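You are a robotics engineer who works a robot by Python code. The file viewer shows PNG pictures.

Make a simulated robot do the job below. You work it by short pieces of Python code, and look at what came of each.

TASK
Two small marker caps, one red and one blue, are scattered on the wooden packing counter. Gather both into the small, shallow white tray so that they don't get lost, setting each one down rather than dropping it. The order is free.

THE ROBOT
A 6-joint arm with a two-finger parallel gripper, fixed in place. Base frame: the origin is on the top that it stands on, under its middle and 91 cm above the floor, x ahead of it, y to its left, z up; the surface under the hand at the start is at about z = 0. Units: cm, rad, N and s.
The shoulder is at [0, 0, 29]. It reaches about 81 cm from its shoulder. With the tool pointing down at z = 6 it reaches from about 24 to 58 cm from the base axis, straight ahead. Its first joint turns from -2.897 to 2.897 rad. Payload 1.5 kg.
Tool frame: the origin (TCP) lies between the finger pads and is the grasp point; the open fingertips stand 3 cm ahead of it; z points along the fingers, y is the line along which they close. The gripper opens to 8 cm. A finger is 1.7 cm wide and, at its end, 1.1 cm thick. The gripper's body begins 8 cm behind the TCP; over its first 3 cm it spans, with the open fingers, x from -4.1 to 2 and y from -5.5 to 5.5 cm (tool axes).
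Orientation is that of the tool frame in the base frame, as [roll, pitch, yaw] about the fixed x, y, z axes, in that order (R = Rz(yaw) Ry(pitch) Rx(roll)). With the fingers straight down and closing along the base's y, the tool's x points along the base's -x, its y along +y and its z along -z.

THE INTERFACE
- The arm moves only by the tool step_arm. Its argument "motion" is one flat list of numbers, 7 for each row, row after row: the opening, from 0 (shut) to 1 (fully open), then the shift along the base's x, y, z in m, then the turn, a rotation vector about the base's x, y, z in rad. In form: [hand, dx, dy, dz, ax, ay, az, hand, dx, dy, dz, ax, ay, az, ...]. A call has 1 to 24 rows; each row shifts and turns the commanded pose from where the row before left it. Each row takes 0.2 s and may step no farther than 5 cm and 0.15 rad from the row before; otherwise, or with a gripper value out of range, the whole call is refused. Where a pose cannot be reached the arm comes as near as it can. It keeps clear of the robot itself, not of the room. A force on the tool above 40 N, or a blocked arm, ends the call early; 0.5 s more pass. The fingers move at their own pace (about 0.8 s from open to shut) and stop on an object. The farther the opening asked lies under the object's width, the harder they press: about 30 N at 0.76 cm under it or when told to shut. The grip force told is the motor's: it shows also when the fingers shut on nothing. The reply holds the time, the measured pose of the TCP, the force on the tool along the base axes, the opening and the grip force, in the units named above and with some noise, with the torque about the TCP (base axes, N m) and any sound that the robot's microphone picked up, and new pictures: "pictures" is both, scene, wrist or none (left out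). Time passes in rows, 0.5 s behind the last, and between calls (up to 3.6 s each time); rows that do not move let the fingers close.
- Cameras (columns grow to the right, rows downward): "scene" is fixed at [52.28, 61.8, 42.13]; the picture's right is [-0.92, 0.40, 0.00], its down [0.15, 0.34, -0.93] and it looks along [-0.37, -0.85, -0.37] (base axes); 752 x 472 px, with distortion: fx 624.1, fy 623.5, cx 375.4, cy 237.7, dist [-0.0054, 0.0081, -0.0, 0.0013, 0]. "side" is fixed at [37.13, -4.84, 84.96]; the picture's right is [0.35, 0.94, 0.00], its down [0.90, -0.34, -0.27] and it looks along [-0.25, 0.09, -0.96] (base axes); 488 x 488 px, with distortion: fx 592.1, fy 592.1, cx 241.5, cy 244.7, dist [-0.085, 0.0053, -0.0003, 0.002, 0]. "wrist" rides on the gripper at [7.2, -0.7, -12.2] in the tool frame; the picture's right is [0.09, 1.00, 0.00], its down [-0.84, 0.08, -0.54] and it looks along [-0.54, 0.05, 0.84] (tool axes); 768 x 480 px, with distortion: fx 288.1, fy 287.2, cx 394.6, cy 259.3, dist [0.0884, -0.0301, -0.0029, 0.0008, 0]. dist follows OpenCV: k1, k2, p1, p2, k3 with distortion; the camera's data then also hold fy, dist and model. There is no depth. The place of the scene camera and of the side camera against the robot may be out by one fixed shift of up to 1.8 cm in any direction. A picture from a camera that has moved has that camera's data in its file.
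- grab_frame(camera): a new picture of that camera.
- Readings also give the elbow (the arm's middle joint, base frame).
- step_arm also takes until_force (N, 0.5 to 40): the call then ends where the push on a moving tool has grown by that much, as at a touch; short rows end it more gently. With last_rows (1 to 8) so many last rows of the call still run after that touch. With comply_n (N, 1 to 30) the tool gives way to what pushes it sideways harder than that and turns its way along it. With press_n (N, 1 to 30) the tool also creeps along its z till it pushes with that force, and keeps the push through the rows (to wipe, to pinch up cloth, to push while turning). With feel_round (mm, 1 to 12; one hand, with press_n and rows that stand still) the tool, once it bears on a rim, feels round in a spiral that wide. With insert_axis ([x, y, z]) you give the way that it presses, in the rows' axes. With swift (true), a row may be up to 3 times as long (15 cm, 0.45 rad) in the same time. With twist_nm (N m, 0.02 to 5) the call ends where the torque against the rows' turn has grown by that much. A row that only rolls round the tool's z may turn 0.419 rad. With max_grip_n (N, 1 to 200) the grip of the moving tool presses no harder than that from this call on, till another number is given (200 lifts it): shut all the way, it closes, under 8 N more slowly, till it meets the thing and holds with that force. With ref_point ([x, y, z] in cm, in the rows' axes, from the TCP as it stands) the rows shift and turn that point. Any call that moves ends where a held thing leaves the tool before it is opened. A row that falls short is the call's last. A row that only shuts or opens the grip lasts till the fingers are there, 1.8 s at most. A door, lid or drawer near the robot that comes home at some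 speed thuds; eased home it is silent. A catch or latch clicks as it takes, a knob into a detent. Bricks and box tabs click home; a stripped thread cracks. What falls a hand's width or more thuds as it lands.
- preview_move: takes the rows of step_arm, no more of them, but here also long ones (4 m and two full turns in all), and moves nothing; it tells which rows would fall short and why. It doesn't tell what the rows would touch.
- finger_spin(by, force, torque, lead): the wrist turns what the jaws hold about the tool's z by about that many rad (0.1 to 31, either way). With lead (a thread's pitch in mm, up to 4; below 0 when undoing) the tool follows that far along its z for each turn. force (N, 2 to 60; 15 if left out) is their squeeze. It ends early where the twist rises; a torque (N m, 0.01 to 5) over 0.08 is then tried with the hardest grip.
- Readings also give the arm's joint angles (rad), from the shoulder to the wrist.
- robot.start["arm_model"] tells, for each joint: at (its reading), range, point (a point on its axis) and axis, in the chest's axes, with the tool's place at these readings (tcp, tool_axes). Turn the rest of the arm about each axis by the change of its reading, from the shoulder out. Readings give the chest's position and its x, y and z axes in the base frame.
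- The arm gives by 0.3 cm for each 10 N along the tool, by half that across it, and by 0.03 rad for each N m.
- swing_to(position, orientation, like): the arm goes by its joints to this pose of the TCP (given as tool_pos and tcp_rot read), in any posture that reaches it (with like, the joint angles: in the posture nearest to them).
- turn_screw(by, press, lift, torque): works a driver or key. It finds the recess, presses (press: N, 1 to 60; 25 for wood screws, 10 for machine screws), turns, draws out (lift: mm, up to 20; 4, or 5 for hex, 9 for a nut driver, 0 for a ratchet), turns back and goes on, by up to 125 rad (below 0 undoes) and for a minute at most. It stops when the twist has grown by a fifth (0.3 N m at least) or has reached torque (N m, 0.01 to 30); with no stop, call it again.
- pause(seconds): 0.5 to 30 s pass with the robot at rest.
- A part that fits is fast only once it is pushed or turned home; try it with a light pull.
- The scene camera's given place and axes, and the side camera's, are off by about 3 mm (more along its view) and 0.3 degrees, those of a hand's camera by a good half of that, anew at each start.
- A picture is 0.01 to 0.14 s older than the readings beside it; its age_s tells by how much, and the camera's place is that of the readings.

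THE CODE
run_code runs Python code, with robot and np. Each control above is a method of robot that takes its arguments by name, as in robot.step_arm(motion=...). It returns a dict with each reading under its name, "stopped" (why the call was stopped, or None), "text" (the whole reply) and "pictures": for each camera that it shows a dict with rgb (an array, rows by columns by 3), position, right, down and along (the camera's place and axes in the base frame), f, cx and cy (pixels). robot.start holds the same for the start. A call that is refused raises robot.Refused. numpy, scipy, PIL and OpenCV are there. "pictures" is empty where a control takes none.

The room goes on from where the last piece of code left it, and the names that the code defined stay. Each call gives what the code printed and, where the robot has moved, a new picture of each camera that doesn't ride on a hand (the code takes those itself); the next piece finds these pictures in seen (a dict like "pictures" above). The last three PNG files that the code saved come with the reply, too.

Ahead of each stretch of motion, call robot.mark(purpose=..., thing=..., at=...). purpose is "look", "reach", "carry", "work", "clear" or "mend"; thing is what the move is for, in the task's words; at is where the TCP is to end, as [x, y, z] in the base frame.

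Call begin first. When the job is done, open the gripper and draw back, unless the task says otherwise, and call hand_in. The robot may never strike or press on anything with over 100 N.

Request:
begin()

```text
The code runs in /workdir/runs/start0.
clock: 0.0
tool_pos: [40.89, 9.04, 32.53]
tcp_rot: [-3.141, 0.001, 3.138]
contact_force: [0.0, -0.2, 0.0]
wrist_torque: [0.0, -0.03, -0.03]
finger_gap: 7.99
grip_force: 0.1
joint angles: [-0.216, 0.372, 0.0, 1.335, -0.527, 1.719, -0.307]
elbow: [13.27, 3.03, 55.7]
chest position: [0.09, 0.05, 28.92]
chest axes: [[1.0, 0.0, 0.0], [0.0, 1.0, 0.0], [0.0, 0.0, 1.0]]
at 0 s; pictures: scene, side
```

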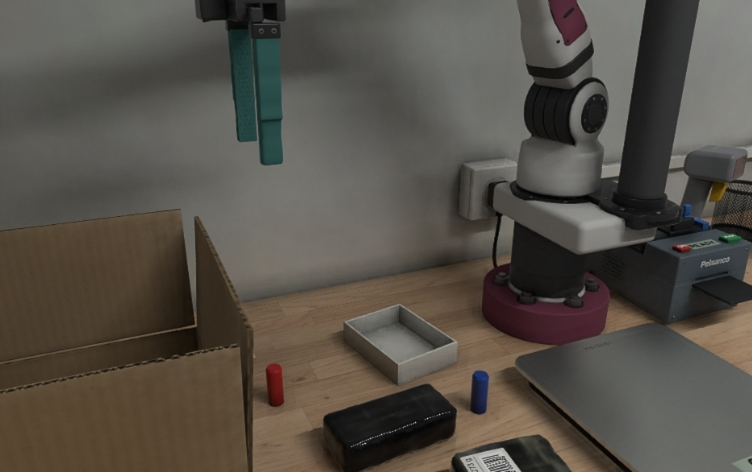

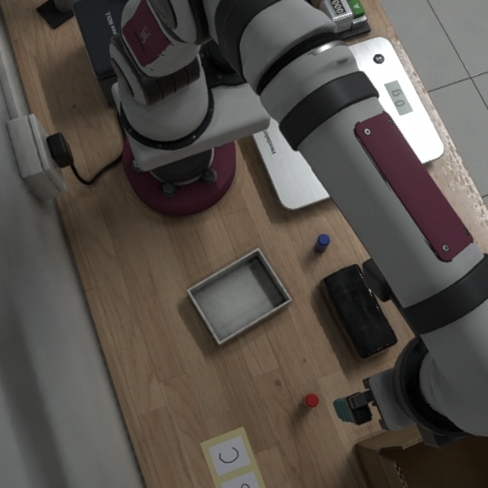

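```python
import numpy as np, cv2
from PIL import Image
print(robot.start.keys())
print(robot.start['arm_model'])
P={}
for c in ['scene','side','wrist']:
    r=robot.grab_frame(camera=c)
    print(r.keys())
    p=r['pictures'][c]
    P[c]=p
    print({k:v for k,v in p.items() if k!='rgb'})
    im=Image.fromarray(p['rgb'])
    im.resize((im.width*2,im.height*2),Image.LANCZOS).save(f'{c}0.png')
```

```text
dict_keys(['stopped', 'text', 'clock', 'tool_pos', 'tcp_rot', 'contact_force', 'wrist_torque', 'finger_gap', 'grip_force', 'joint angles', 'elbow', 'chest position', 'chest axes', 'pictures', 'arm_model'])
{'at': [-0.21625, 0.37245, 0.0, 1.33588, -0.52691, 1.7195, -0.307], 'range': [[-2.86234, 2.86234], [-1.46608, 2.05949], [0.0, 0.0], [0.03491, 2.56563], [-2.86234, 2.86234], [-2.86234, 2.86234], [-3.00197, 3.00197]], 'point': [[0.0, 0.0, -10.0], [0.0, 0.0, 0.0], [3.2, 0.7, 8.39], [13.39, 2.94, 26.86], [22.46, 4.93, 28.6], [40.88, 8.98, 25.99], [40.9, 8.98, 18.99]], 'axis': [[0.0, 0.0, -1.0], [-0.2145, 0.9767, 0.0], [0.0, 0.0, 0.0], [-0.2145, 0.9767, 0.0], [0.9675, 0.2125, -0.137], [0.2651, 0.8245, -0.4999], [0.0022, -0.0003, -1.0]], 'slides': [False, False, False, False, False, False, False], 'tcp': [40.93, 8.97, 3.49], 'tool_axes': [[-1.0, 0.0028, -0.0022], [0.0028, 1.0, -0.0003], [0.0022, -0.0003, -1.0]]}
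dict_keys(['stopped', 'text', 'taken', 'pictures'])
{'position': array([52.28, 61.8 , 42.13]), 'right': array([-0.9175,  0.3977,  0.    ]), 'down': array([ 0.1466,  0.3383, -0.9296]), 'along': array([-0.3697, -0.8529, -0.3687]), 'f': 624.1, 'cx': 375.4, 'cy': 237.7, 'fy': 623.5, 'dist': array([-0.0054,  0.0081, -0.    ,  0.0013,  0.    ]), 'model': 'radial', 'age_s': 0.032}
dict_keys(['stopped', 'text', 'taken', 'pictures'])
{'position': array([37.13, -4.84, 84.96]), 'right': array([0.3525, 0.9358, 0.    ]), 'down': array([ 0.9015, -0.3396, -0.2683]), 'along': array([-0.2511,  0.0946, -0.9633]), 'f': 592.1, 'cx': 241.5, 'cy': 244.7, 'fy': 592.1, 'dist': array([-0.085 ,  0.0053, -0.0003,  0.002 ,  0.    ]), 'model': 'radial', 'age_s': 0.023}
dict_keys(['stopped', 'text', 'taken', 'pictures'])
{'position': array([33.67,  8.25, 44.53]), 'right': array([-0.0886,  0.9961, -0.001 ]), 'down': array([0.835 , 0.075 , 0.5451]), 'along': array([ 0.5431,  0.0474, -0.8383]), 'f': 288.1, 'cx': 394.6, 'cy': 259.3, 'fy': 287.2, 'dist': array([ 0.0884, -0.0301, -0.0029,  0.0008,  0.    ]), 'model': 'radial', 'age_s': 0.032}
at 0 s; pictures: scene0.png, side0.png, wrist0.png
```

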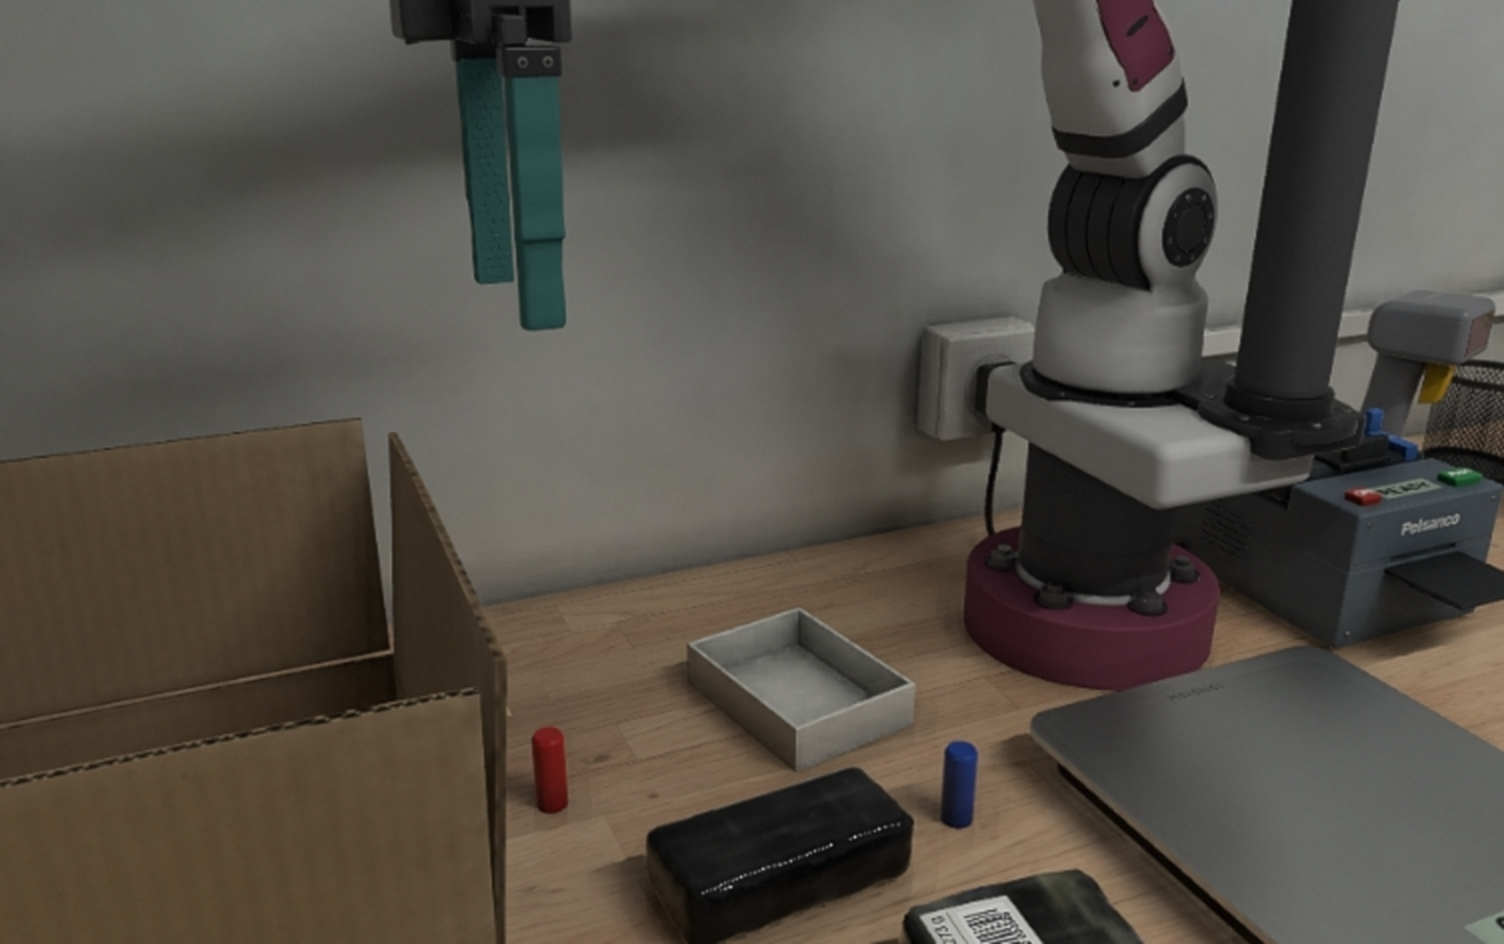

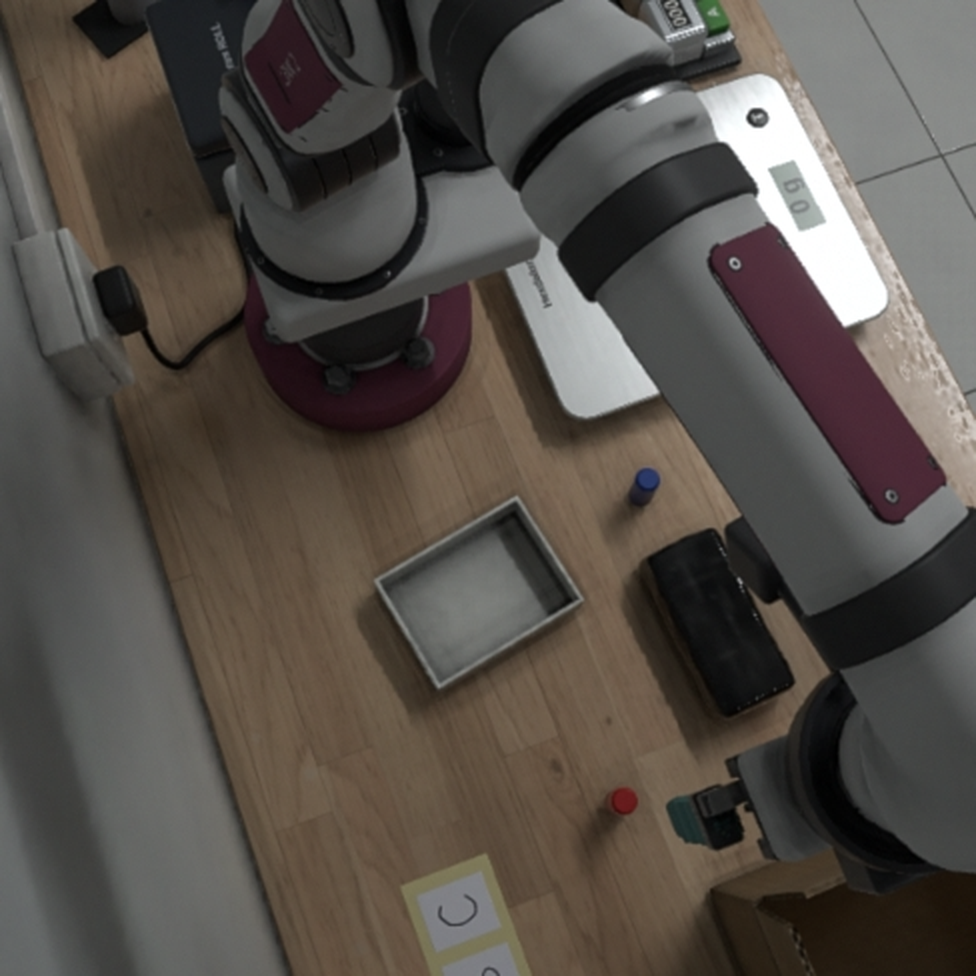

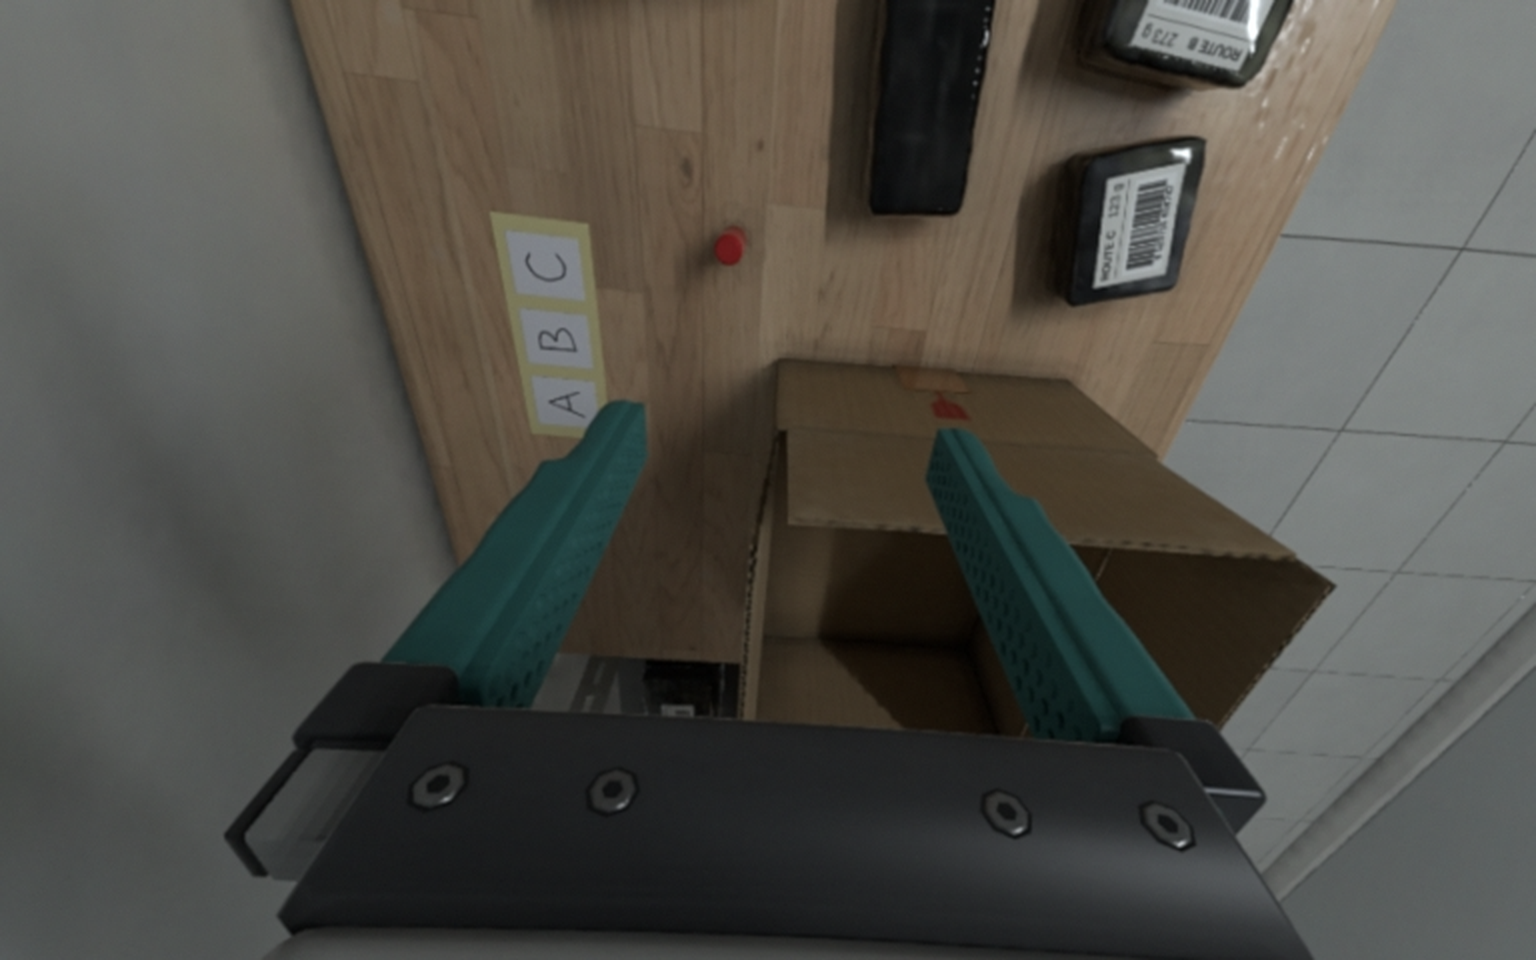

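```python
def ray(p,u,v):
    K=np.array([[p['f'],0,p['cx']],[0,p.get('fy',p['f']),p['cy']],[0,0,1]])
    x=cv2.undistortPointsIter(np.array([[[u,v]]],float),K,np.array(p['dist'],float),None,None,(3,100,1e-9))[0,0]
    d=x[0]*np.array(p['right'])+x[1]*np.array(p['down'])+np.array(p['along'])
    return np.array(p['position'],float),d/np.linalg.norm(d)
def onz(p,u,v,z):
    o,d=ray(p,u,v); return o+d*(z-o[2])/d[2]
def tri(*rs):
    A=np.zeros((3,3));b=np.zeros(3)
    for o,d in rs:
        M=np.eye(3)-np.outer(d,d);A+=M;b+=M@o
    x=np.linalg.solve(A,b)
    return x,[round(float(np.linalg.norm(np.cross(x-o,d))),2) for o,d in rs]
def proj(p,X):
    X=np.atleast_2d(np.array(X,float))-np.array(p['position'])
    R=np.array([p['right'],p['down'],p['along']])
    K=np.array([[p['f'],0,p['cx']],[0,p.get('fy',p['f']),p['cy']],[0,0,1]])
    return cv2.projectPoints(X@R.T,np.zeros(3),np.zeros(3),K,np.array(p['dist'],float))[0][:,0]
def crop(p,u0,v0,u1,v1,s,name,gain=1.0):
    a=np.clip(p['rgb'][v0:v1,u0:u1].astype(float)*gain,0,255).astype(np.uint8)
    im=Image.fromarray(a).resize(((u1-u0)*s,(v1-v0)*s),Image.BICUBIC)
    from PIL import ImageDraw
    d=ImageDraw.Draw(im)
    for u in range((u0+9)//10*10,u1,10):
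        x=(u-u0+.5)*s; d.line([(x,0),(x,6)],fill='yellow'); d.text((x-8,8),str(u),fill='yellow')
    for v in range((v0+9)//10*10,v1,10):
        y=(v-v0+.5)*s; d.line([(0,y),(6,y)],fill='yellow'); d.text((8,y-5),str(v),fill='yellow')
    im.save(name)
crop(P['scene'],250,290,520,472,5,'a.png',1.4)
crop(P['side'],170,210,410,430,5,'b.png',1.4)
crop(P['wrist'],330,90,410,150,12,'c.png',1.4)
```

```text
at 0 s; pictures: a.png, b.png, c.png
```

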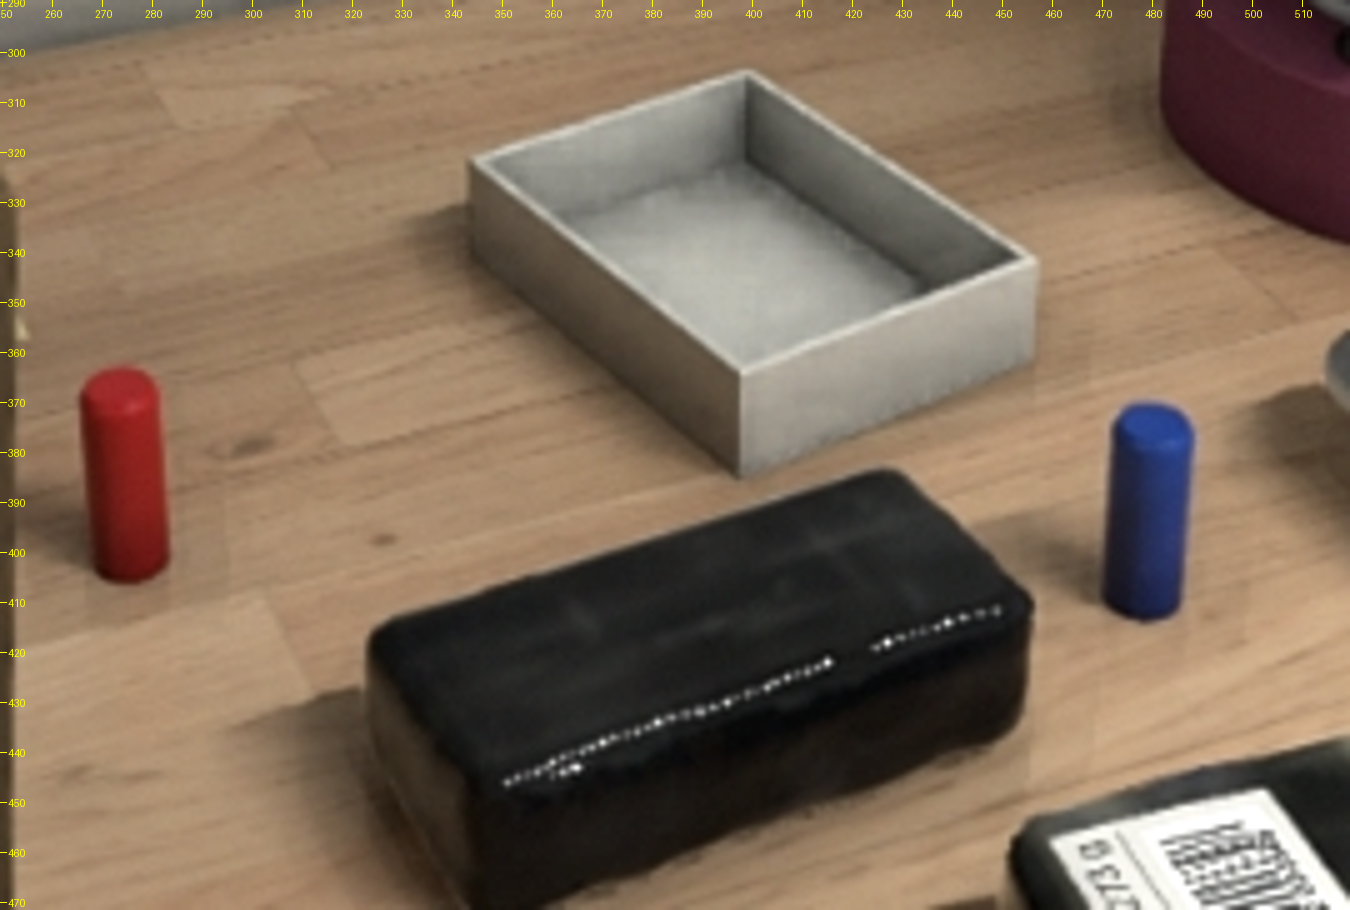

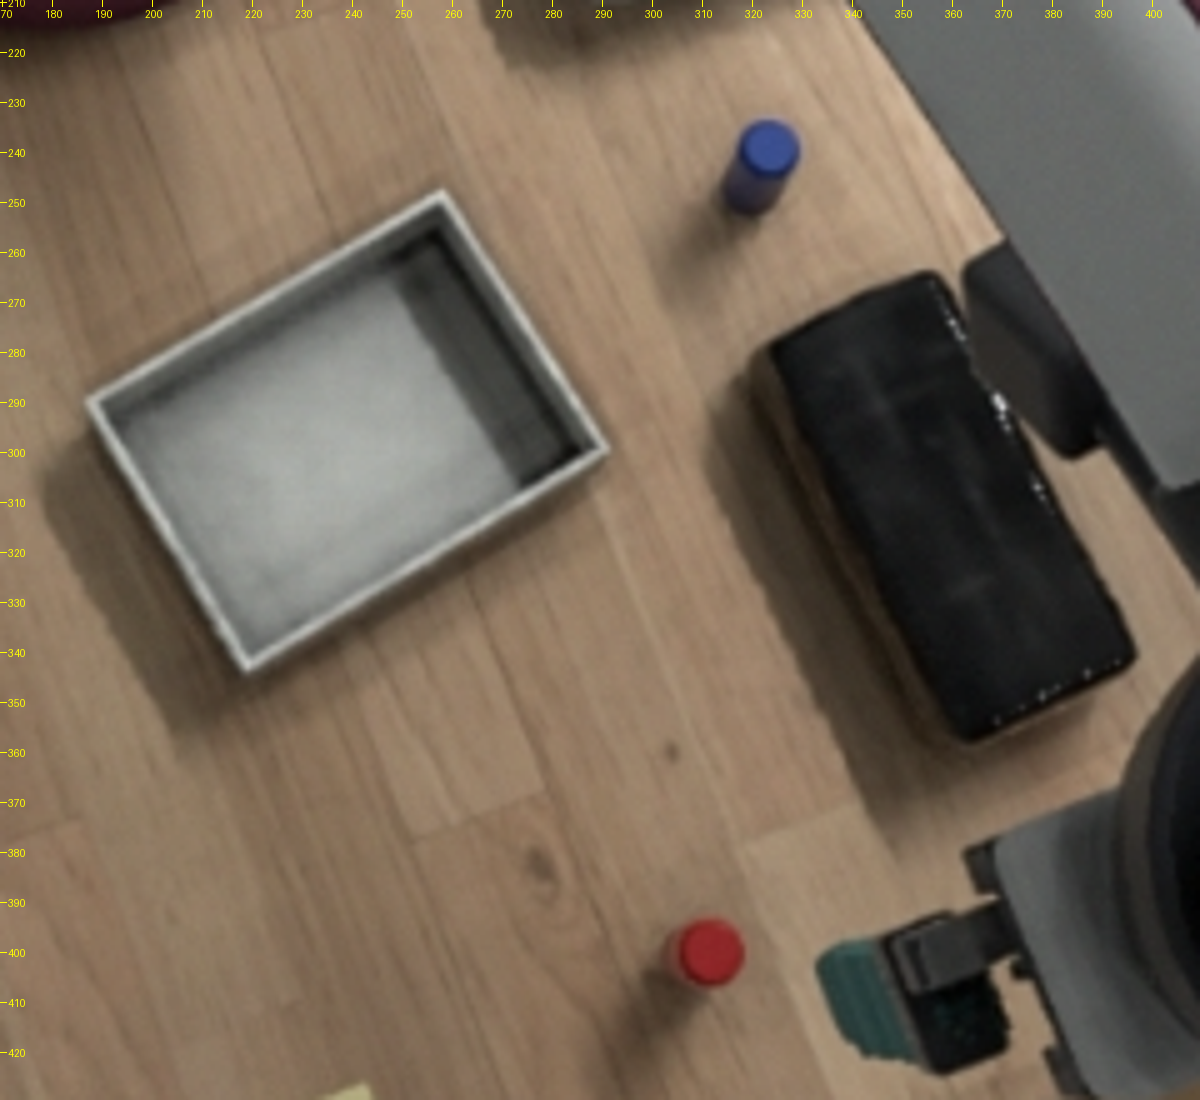

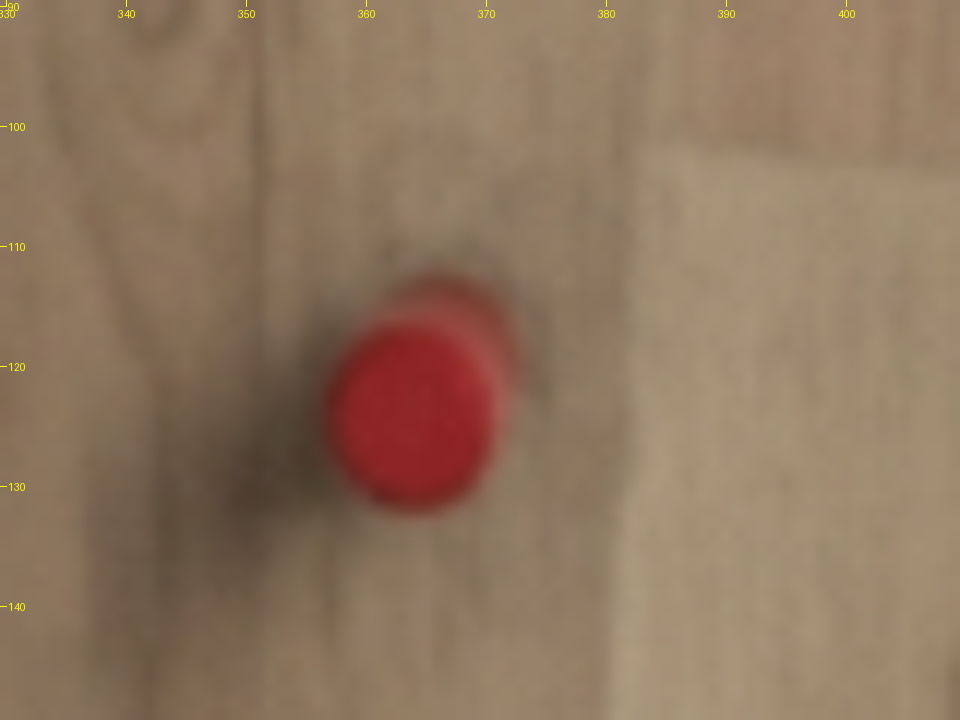

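```python
S,D,W=P['scene'],P['side'],P['wrist']
pts={'redtop':((273.2,367.3),(311.5,400),(363.8,124.2)),
'bluetop':((480,374.3),(323.2,239.2),None),
'trayA':((343.3,321.3),(218.7,344),None),
'trayB':((399,303.3),(186.5,289.5),None),
'trayC':((457,341.3),(258,247.3),None),
'trayD':((397.5,364.5),(291.5,299.5),None),
'knot1':((326,397.3),(303.8,359.8),(379.5,72.5)),
'knot2':((299.5,378.5),(277.5,383),(343,84)),
'plank':((302.5,408.5),(318.5,379),(383,101.5)),
}
for k,(a,b,c) in pts.items():
    x,e=tri(ray(S,*a),ray(D,*b))
    print(k,x.round(2),e)
    if c:
        print('   wrist+scene',*tri(ray(S,*a),ray(W,*c)),' wrist z0',onz(W,*c,0).round(2),'wrist z same',onz(W,*c,x[2]).round(2))
print('red base',onz(S,275.3,401.5,0),'blue base',onz(S,477.8,409,0),onz(D,319.3,246.6,0))
print('tray base',onz(S,397.5,385,0),onz(S,456,361.5,0))
for uv in [(323,279),(356,263),(397,341),(363,358)]: print('parcel',onz(D,*uv,3.5).round(1))
# carton
print('carton', onz(W,389,180,0),onz(W,535,190,0))
print('flap',tri(ray(S,197,216),ray(W,394,262)),tri(ray(S,251,327),ray(W,648,277)))
print('fingertips',proj(S,[[40.89,13.5,29.53],[40.89,4.5,29.53]]),proj(D,[[40.89,13.5,29.53],[40.89,4.5,29.53]]),proj(W,[[40.89,13.04,29.53],[40.89,5.04,29.53]]))
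```

```text
redtop [39.43  4.25  3.97] [0.04, 0.04]
   wrist+scene [39.73746798  4.92021571  4.46401032] [0.12, 0.12]  wrist z0 [40.54  4.5   0.  ] wrist z same [39.93  4.84  3.97]
bluetop [19.42 14.27  3.93] [0.07, 0.07]
trayA [27.91 -4.74  2.48] [0.03, 0.03]
trayB [19.13 -6.4   2.48] [0.08, 0.08]
trayC [16.91  5.32  2.46] [0.08, 0.08]
trayD [25.7   7.01  2.44] [0.08, 0.08]
knot1 [34.01  5.83 -0.45] [0.07, 0.07]
   wrist+scene [3.44132163e+01 6.39356518e+00 2.91710954e-02] [0.14, 0.14]  wrist z0 [34.55  6.35  0.  ] wrist z same [34.56  6.33 -0.45]
knot2 [35.69  1.13 -0.44] [0.06, 0.06]
   wrist+scene [36.05946448  1.77947456  0.06314947] [0.14, 0.14]  wrist z0 [36.19  1.72  0.  ] wrist z same [36.22  1.66 -0.44]
plank [37.15  6.78 -0.4 ] [0.02, 0.02]
   wrist+scene [37.42345694  7.05572851 -0.11054185] [0.21, 0.21]  wrist z0 [37.62  6.99  0.  ] wrist z same [37.65  6.98 -0.4 ]
red base [39.65352742  4.91618324  0.        ] blue base [19.88835204 14.90146079  0.        ] [19.34333813 14.24213433  0.        ]
tray base [25.9656356   7.45760549  0.        ] [17.32740548  5.87696514  0.        ]
parcel [24.6 12.1  3.5]
parcel [24.1 17.4  3.5]
parcel [36.3 18.3  3.5]
parcel [36.7 13.   3.5]
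carton [47.93255618  8.59298817  0.        ] [4.77191603e+01 3.14362374e+01 7.10542736e-15]
flap (array([46.58825289,  9.45291613, 24.36347843]), [0.37, 0.37]) (array([46.52731072, 30.4397855 , 24.37216238]), [0.13, 0.13])
fingertips [[266.30084831 159.31499926]
 [242.19242469 136.89717909]] [[441.14794946 374.48745699]
 [352.35682202 410.66009739]] [[466.57686039 228.29794751]
 [326.76799185 216.96862319]]
at 0 s; pictures: none, as the robot has not moved
```

```python
from scipy.spatial.transform import Rotation as Rot
off=np.array([0.5,0.55,0.43])
T=np.array([[27.91,-4.74],[19.13,-6.4],[16.91,5.32],[25.7,7.01]])+off[:2]
tc=T.mean(0); el=(T[2]-T[1]+T[3]-T[0]); el/=np.linalg.norm(el); es=np.array([el[1],-el[0]])
yawT=np.arctan2(es[1],es[0]); print(tc,el,es,np.degrees(yawT))
print('platform',tri(ray(S,579,232),ray(D,268,117)))
print('scale corner',tri(ray(S,516,362),ray(D,287,208)))
p0=np.array(robot.start['tool_pos'])
def prev(target,yaw):
    d=(np.array(target)-p0)/100
    r=robot.preview_move(motion=[0.5,*d,0,0,yaw])
    print(np.round(target,1),round(yaw,2),r['text'])
for s in [0,1,1.6]:
  for l in [-2.3,2.3]:
    q=tc+es*s+el*l
    for z in [4.6,11]:
        prev([*q,z],yawT)
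prev([19.9,14.8,4.3],yawT);prev([19.9,14.8,11],yawT);prev([39.9,4.8,4.3],yawT)
```

```text
[22.9125  0.8475] [-0.18547651  0.9826487 ] [0.9826487  0.18547651] 10.688915334421626
platform (array([ 4.98605247, 10.82506335, 16.90403802]), [0.22, 0.22])
scale corner (array([12.69948892, 11.54353366,  2.12431249]), [0.07, 0.07])
[23.3 -1.4  4.6] 0.19 every row is in reach
[23.3 -1.4 11. ] 0.19 every row is in reach
[22.5  3.1  4.6] 0.19 every row is in reach
[22.5  3.1 11. ] 0.19 every row is in reach
[24.3 -1.2  4.6] 0.19 every row is in reach
[24.3 -1.2 11. ] 0.19 every row is in reach
[23.5  3.3  4.6] 0.19 every row is in reach
[23.5  3.3 11. ] 0.19 every row is in reach
[24.9 -1.1  4.6] 0.19 every row is in reach
[24.9 -1.1 11. ] 0.19 every row is in reach
[24.1  3.4  4.6] 0.19 every row is in reach
[24.1  3.4 11. ] 0.19 every row is in reach
[19.9 14.8  4.3] 0.19 every row is in reach
[19.9 14.8 11. ] 0.19 every row is in reach
[39.9  4.8  4.3] 0.19 every row is in reach
at 0 s; pictures: scene, side
```

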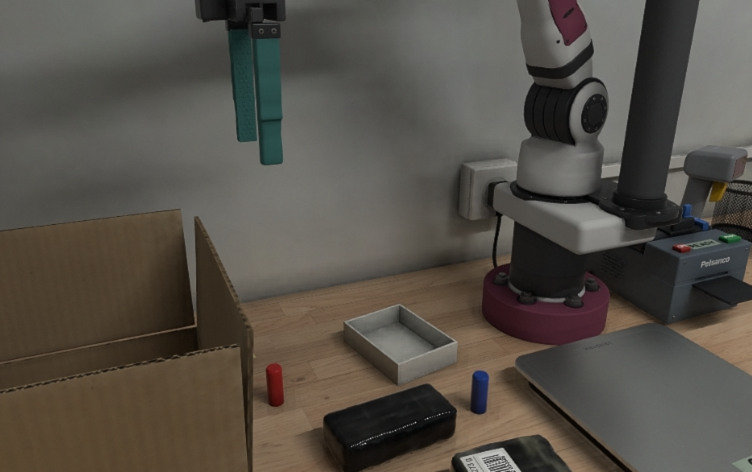

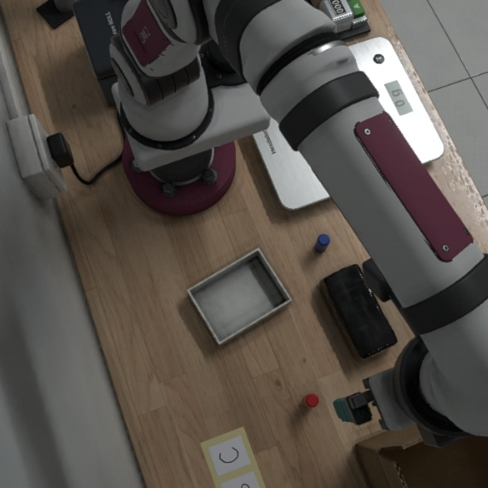

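```python
from scipy.interpolate import CubicSpline
def Rof(r): return Rot.from_euler('xyz',r['tcp_rot'])
def Rdown(yaw): return Rot.from_euler('z',yaw)*Rot.from_matrix(np.diag([-1.,1,-1]))
last=robot.start
def rows_for(pts,R0,R1,g0,g1,n,gwin=(0,1),rwin=(0,1)):
    pts=np.array(pts,float)
    if len(pts)>2:   # Bezier curve through control points
        t=np.linspace(0,1,400); from scipy.special import comb
        k=len(pts)-1
        C=sum(comb(k,i)*((1-t)**(k-i)*t**i)[:,None]*pts[i] for i in range(k+1))
    else: C=np.linspace(pts[0],pts[1],400)
    L=np.r_[0,np.cumsum(np.linalg.norm(np.diff(C,axis=0),axis=1))]
    tt=np.arange(n+1)/n; s=0.5-0.5*np.cos(np.pi*tt)
    X=np.array([np.interp(s*L[-1],L,C[:,i]) for i in range(3)]).T
    rv=(R1*R0.inv()).as_rotvec()
    w=lambda win:np.clip((s-win[0])/(win[1]-win[0]),0,1)
    a=w(rwin); g=g0+(g1-g0)*w(gwin)
    rows=[[g[i+1],*((X[i+1]-X[i])/100),*(rv*(a[i+1]-a[i]))] for i in range(n)]
    return rows,X
def run(rows,**kw):
    global last
    last=robot.step_arm(motion=[float(v) for r in rows for v in r],**kw)
    print(last['text']); return last
def save(p,name,s=2,gain=1.3):
    a=np.clip(p['rgb'].astype(float)*gain,0,255).astype(np.uint8)
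    im=Image.fromarray(a); im.resize((im.width*s,im.height*s),Image.LANCZOS).save(name)
red=np.array([39.9,4.8]); RT=Rdown(yawT)
robot.mark(purpose='reach',thing='red marker cap',at=[39.9,4.8,4.3])
rows,X=rows_for([p0,[*red,22],[*red,10.5]],Rof(last),RT,1.0,0.5,10,gwin=(0,0.6),rwin=(0,0.8))
r=run(rows,pictures='wrist')
W1=r['pictures']['wrist']; save(W1,'w.png')
```

```text
clock: 2.4
tool_pos: [40.11, 4.62, 10.46]
tcp_rot: [3.14, 0.0, -2.956]
contact_force: [0.2, -1.2, 0.3]
wrist_torque: [-0.02, -0.03, 0.0]
finger_gap: 3.97
grip_force: 0.0
joint angles: [-0.115, 0.602, 0.0, 1.819, -0.216, 0.84, -0.291]
elbow: [19.31, 2.27, 52.0]
joints allow a turn about the tool's z of: [3.316, -2.618]
chest position: [0.09, 0.05, 28.92]
chest axes: [[1.0, 0.0, 0.0], [0.0, 1.0, 0.0], [0.0, 0.0, 1.0]]
at 2 s; pictures: scene, side, w.png
```

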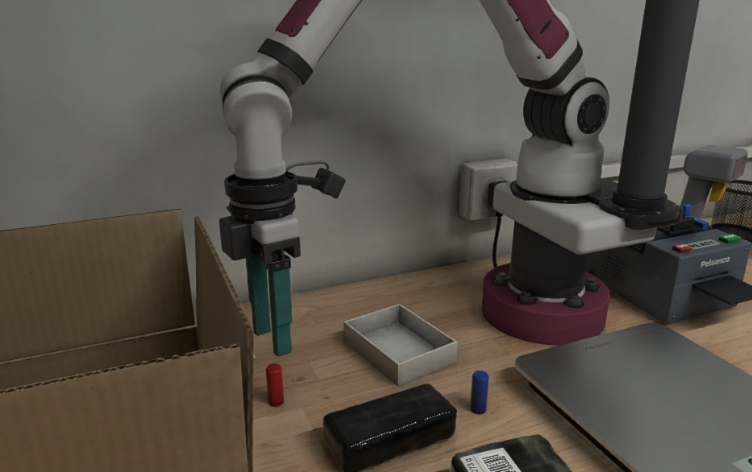

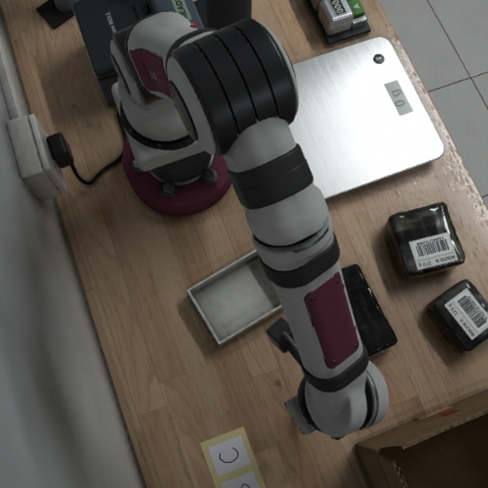

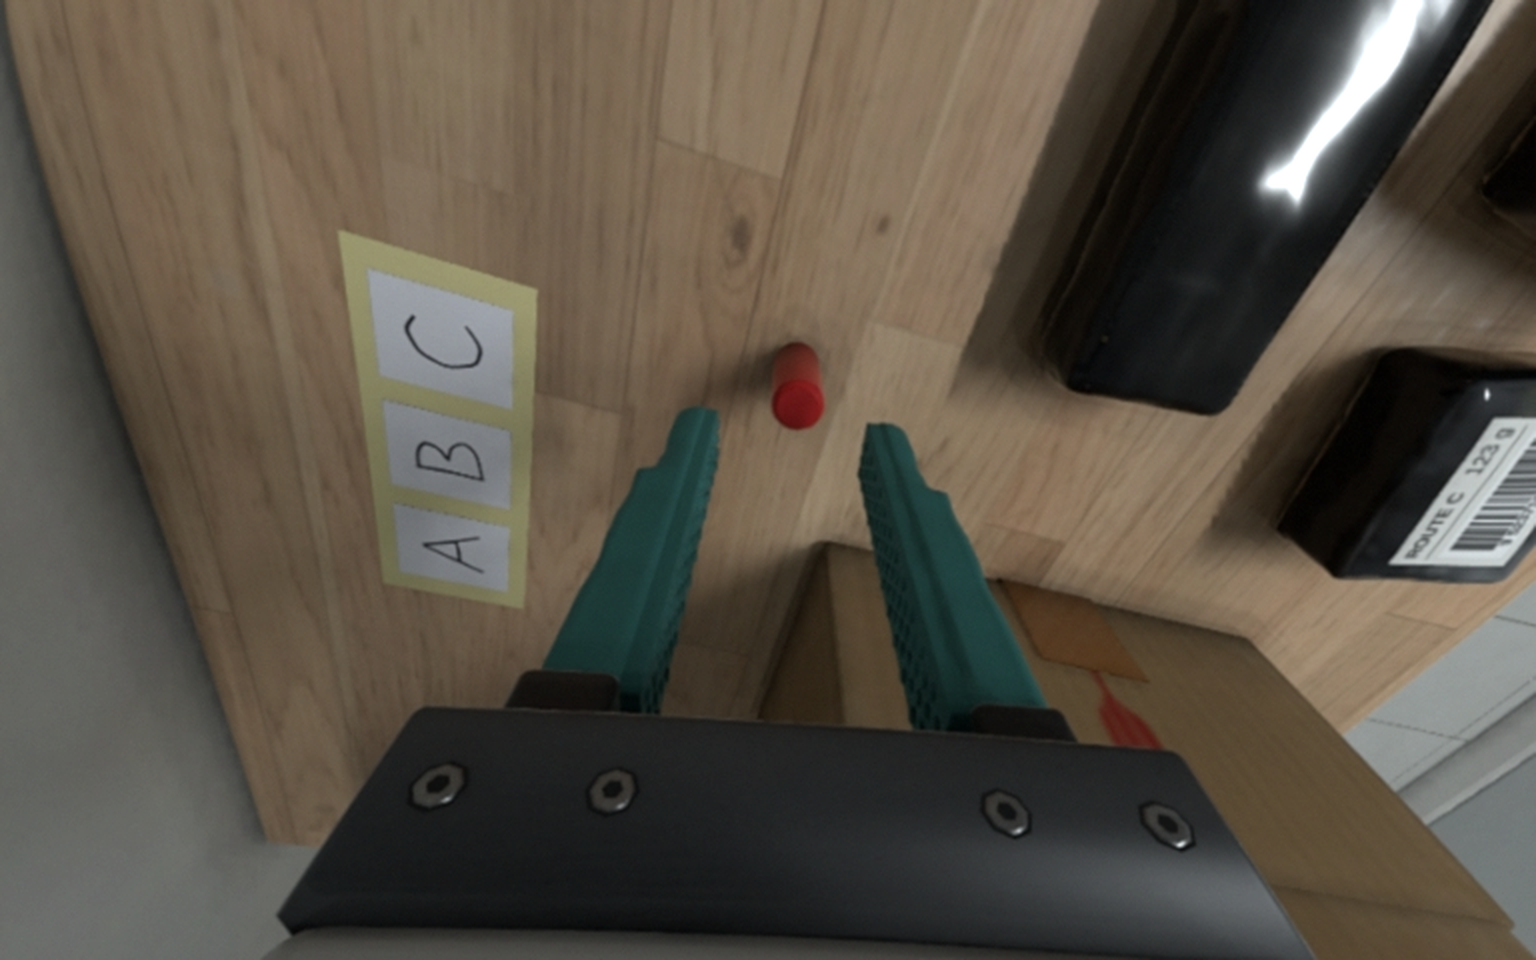

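```python
W1=robot.grab_frame(camera='wrist')['pictures']['wrist']
crop(W1,330,155,470,255,9,'a.png',1.4)
crop(seen['scene'],235,300,315,420,8,'b.png',1.4)
print(W1['position'])
for z in (4.2,4.4,4.6): print(onz(W1,398.7,201.8,z))
print(tri(ray(W1,398.7,201.8),ray(W,363.8,124.2)))
print('knot1',onz(W1,441,111.7,0),'knot2',onz(W1,370,117,0),'plank',onz(W1,436,161,0))
print('carton',onz(W1,412,271,0))
```

```text
[32.98  2.6  22.59]
[39.89855515  4.88611113  4.2       ]
[39.82331257  4.86124858  4.4       ]
[39.74806999  4.83638604  4.6       ]
(array([39.87703434,  4.87024929,  4.27541023]), [0.01, 0.01])
knot1 [34.48387784  6.36859784  0.        ] knot2 [36.12732091  1.73915445  0.        ] plank [37.61647305  7.20498628  0.        ]
carton [47.83104974  8.61446134  0.        ]
at 2 s; pictures: a.png, b.png
```

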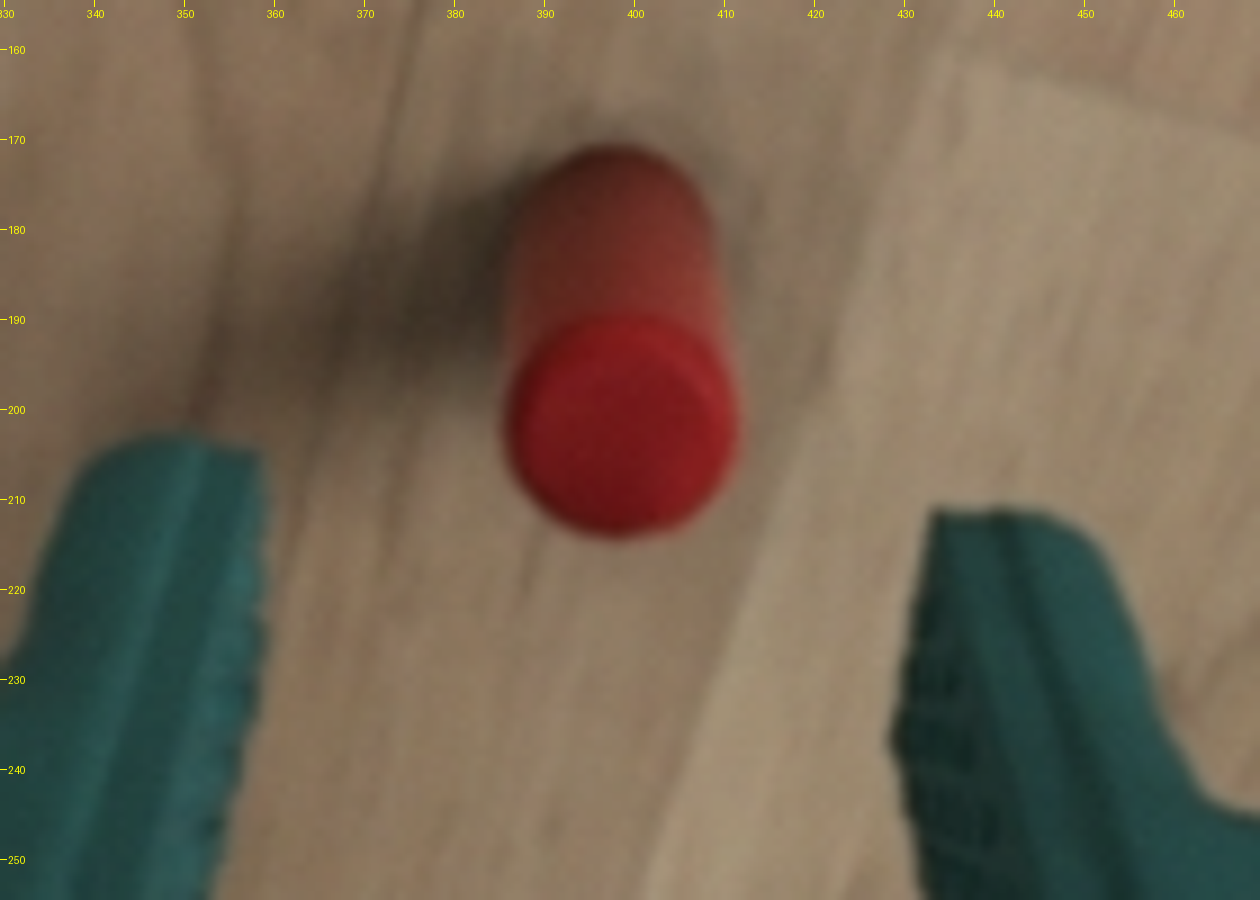

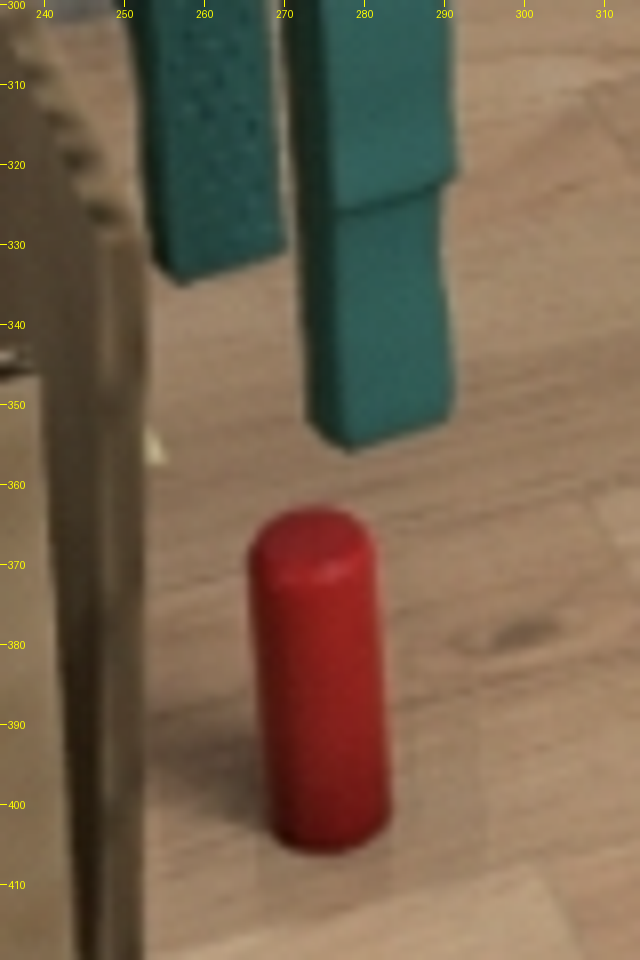

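```python
print(r['pictures']['wrist']['position'])
cur=np.array([39.95,4.73,10.5])
tgt=np.array([39.87,4.87,4.4])
rows,X=rows_for([cur,tgt],RT,RT,0.5,0.5,6)
rows+= [[0.5,0,0,0,0,0,0],[0,0,0,0,0,0,0]]
r=run(rows,pictures='wrist',max_grip_n=12)
W2=r['pictures']['wrist']; crop(W2,300,150,500,330,5,'a.png',1.5)
```

```text
[32.98  2.6  22.59]
clock: 5.6
tool_pos: [39.95, 4.77, 4.3]
tcp_rot: [3.14, 0.0, -2.957]
contact_force: [0.2, 0.0, 0.2]
mean force: [0.0, 0.12, -0.25]
wrist_torque: [0.0, -0.02, 0.0]
finger_gap: 1.76
grip_force: 11.3
joint angles: [-0.119, 0.752, 0.0, 1.827, -0.164, 0.654, -0.237]
elbow: [22.35, 2.68, 48.92]
joints allow a turn about the tool's z of: [3.142, -2.793]
chest position: [0.09, 0.05, 28.92]
chest axes: [[1.0, 0.0, 0.0], [0.0, 1.0, 0.0], [0.0, 0.0, 1.0]]
at 6 s; pictures: scene, side, a.png
```

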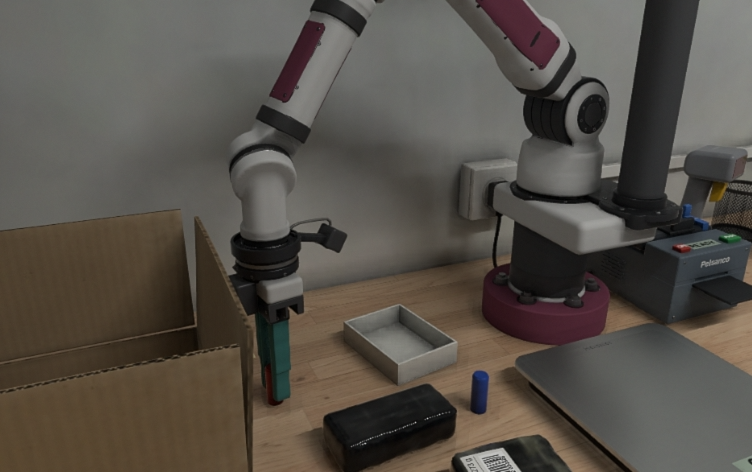

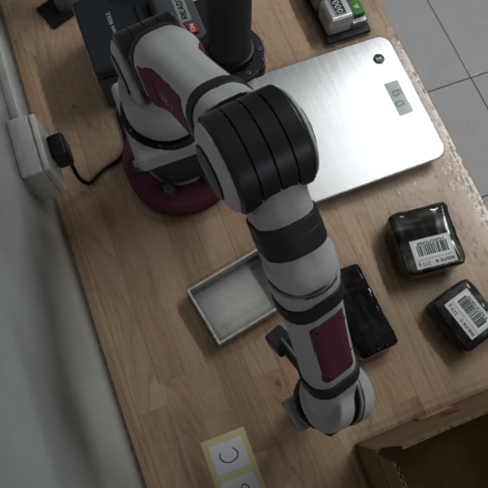

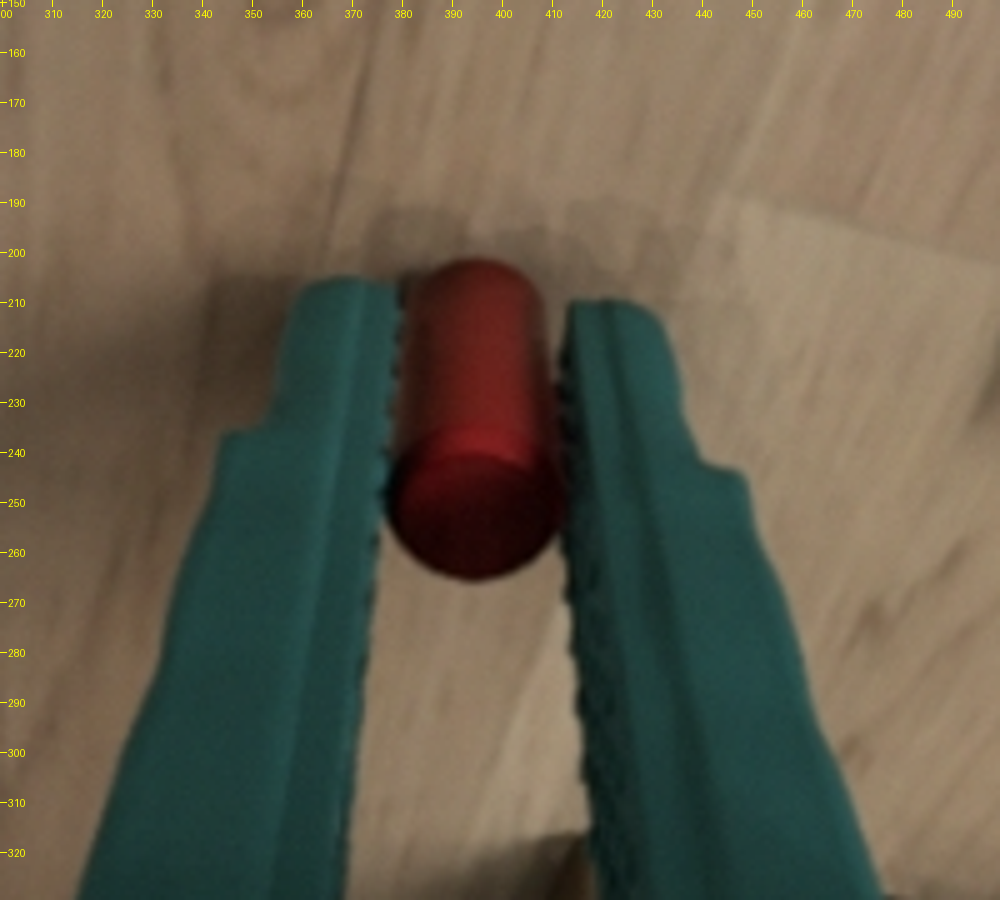

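```python
slotR=tc+es*0.5-el*2.2; slotB=tc+es*0.5+el*2.4
cur=np.array([39.9,4.82,4.35])
rows,X=rows_for([cur,[*cur[:2],13],[*((cur[:2]+slotR)/2),13],[*slotR,14],[*slotR,12],[*slotR,5.8]],RT,RT,0,0,14)
d=(X[:,:2]-tc)@es
print(np.c_[X,d].round(1))
near=(np.abs(d-4.5)<2.0)
assert X[near,2].min()>9
robot.mark(purpose='carry',thing='red marker cap',at=[*map(float,slotR),4.65])
r=run(rows,pictures='wrist')
W3=r['pictures']['wrist']; save(W3,'w.png')
# check the tray's place in the wrist picture before the last centimetre
print(proj(W3,np.c_[T,np.full(4,2.9)]))
```

```text
[[39.9  4.8  4.4 17.4]
 [39.9  4.8  4.7 17.4]
 [39.8  4.8  5.7 17.3]
 [39.5  4.7  7.2 17. ]
 [38.5  4.3  9.  15.9]
 [36.7  3.6 10.6 14.1]
 [34.3  2.7 11.8 11.6]
 [31.6  1.7 12.5  8.7]
 [28.9  0.7 12.7  5.8]
 [26.3 -0.3 12.2  3.1]
 [24.5 -1.  10.7  1.2]
 [23.9 -1.2  8.7  0.6]
 [23.8 -1.2  7.1  0.5]
 [23.8 -1.2  6.1  0.5]
 [23.8 -1.2  5.8  0.5]]
clock: 8.7
tool_pos: [23.65, -1.25, 5.84]
tcp_rot: [3.14, 0.0, -2.957]
contact_force: [-0.9, -0.5, 0.2]
wrist_torque: [-0.01, -0.03, 0.03]
finger_gap: 1.76
grip_force: 11.2
joint angles: [0.052, 0.424, 0.0, 2.51, -0.051, 0.241, -0.307]
elbow: [15.22, -0.91, 55.14]
joints allow a turn about the tool's z of: [3.316, -2.618]
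chest position: [0.09, 0.05, 28.92]
chest axes: [[1.0, 0.0, 0.0], [0.0, 1.0, 0.0], [0.0, 0.0, 1.0]]
[[330.08799287 275.18870631]
 [323.06851492 120.48282785]
 [573.83107552 142.73385847]
 [513.30122132 288.54616261]]
at 9 s; pictures: scene, side, w.png
```

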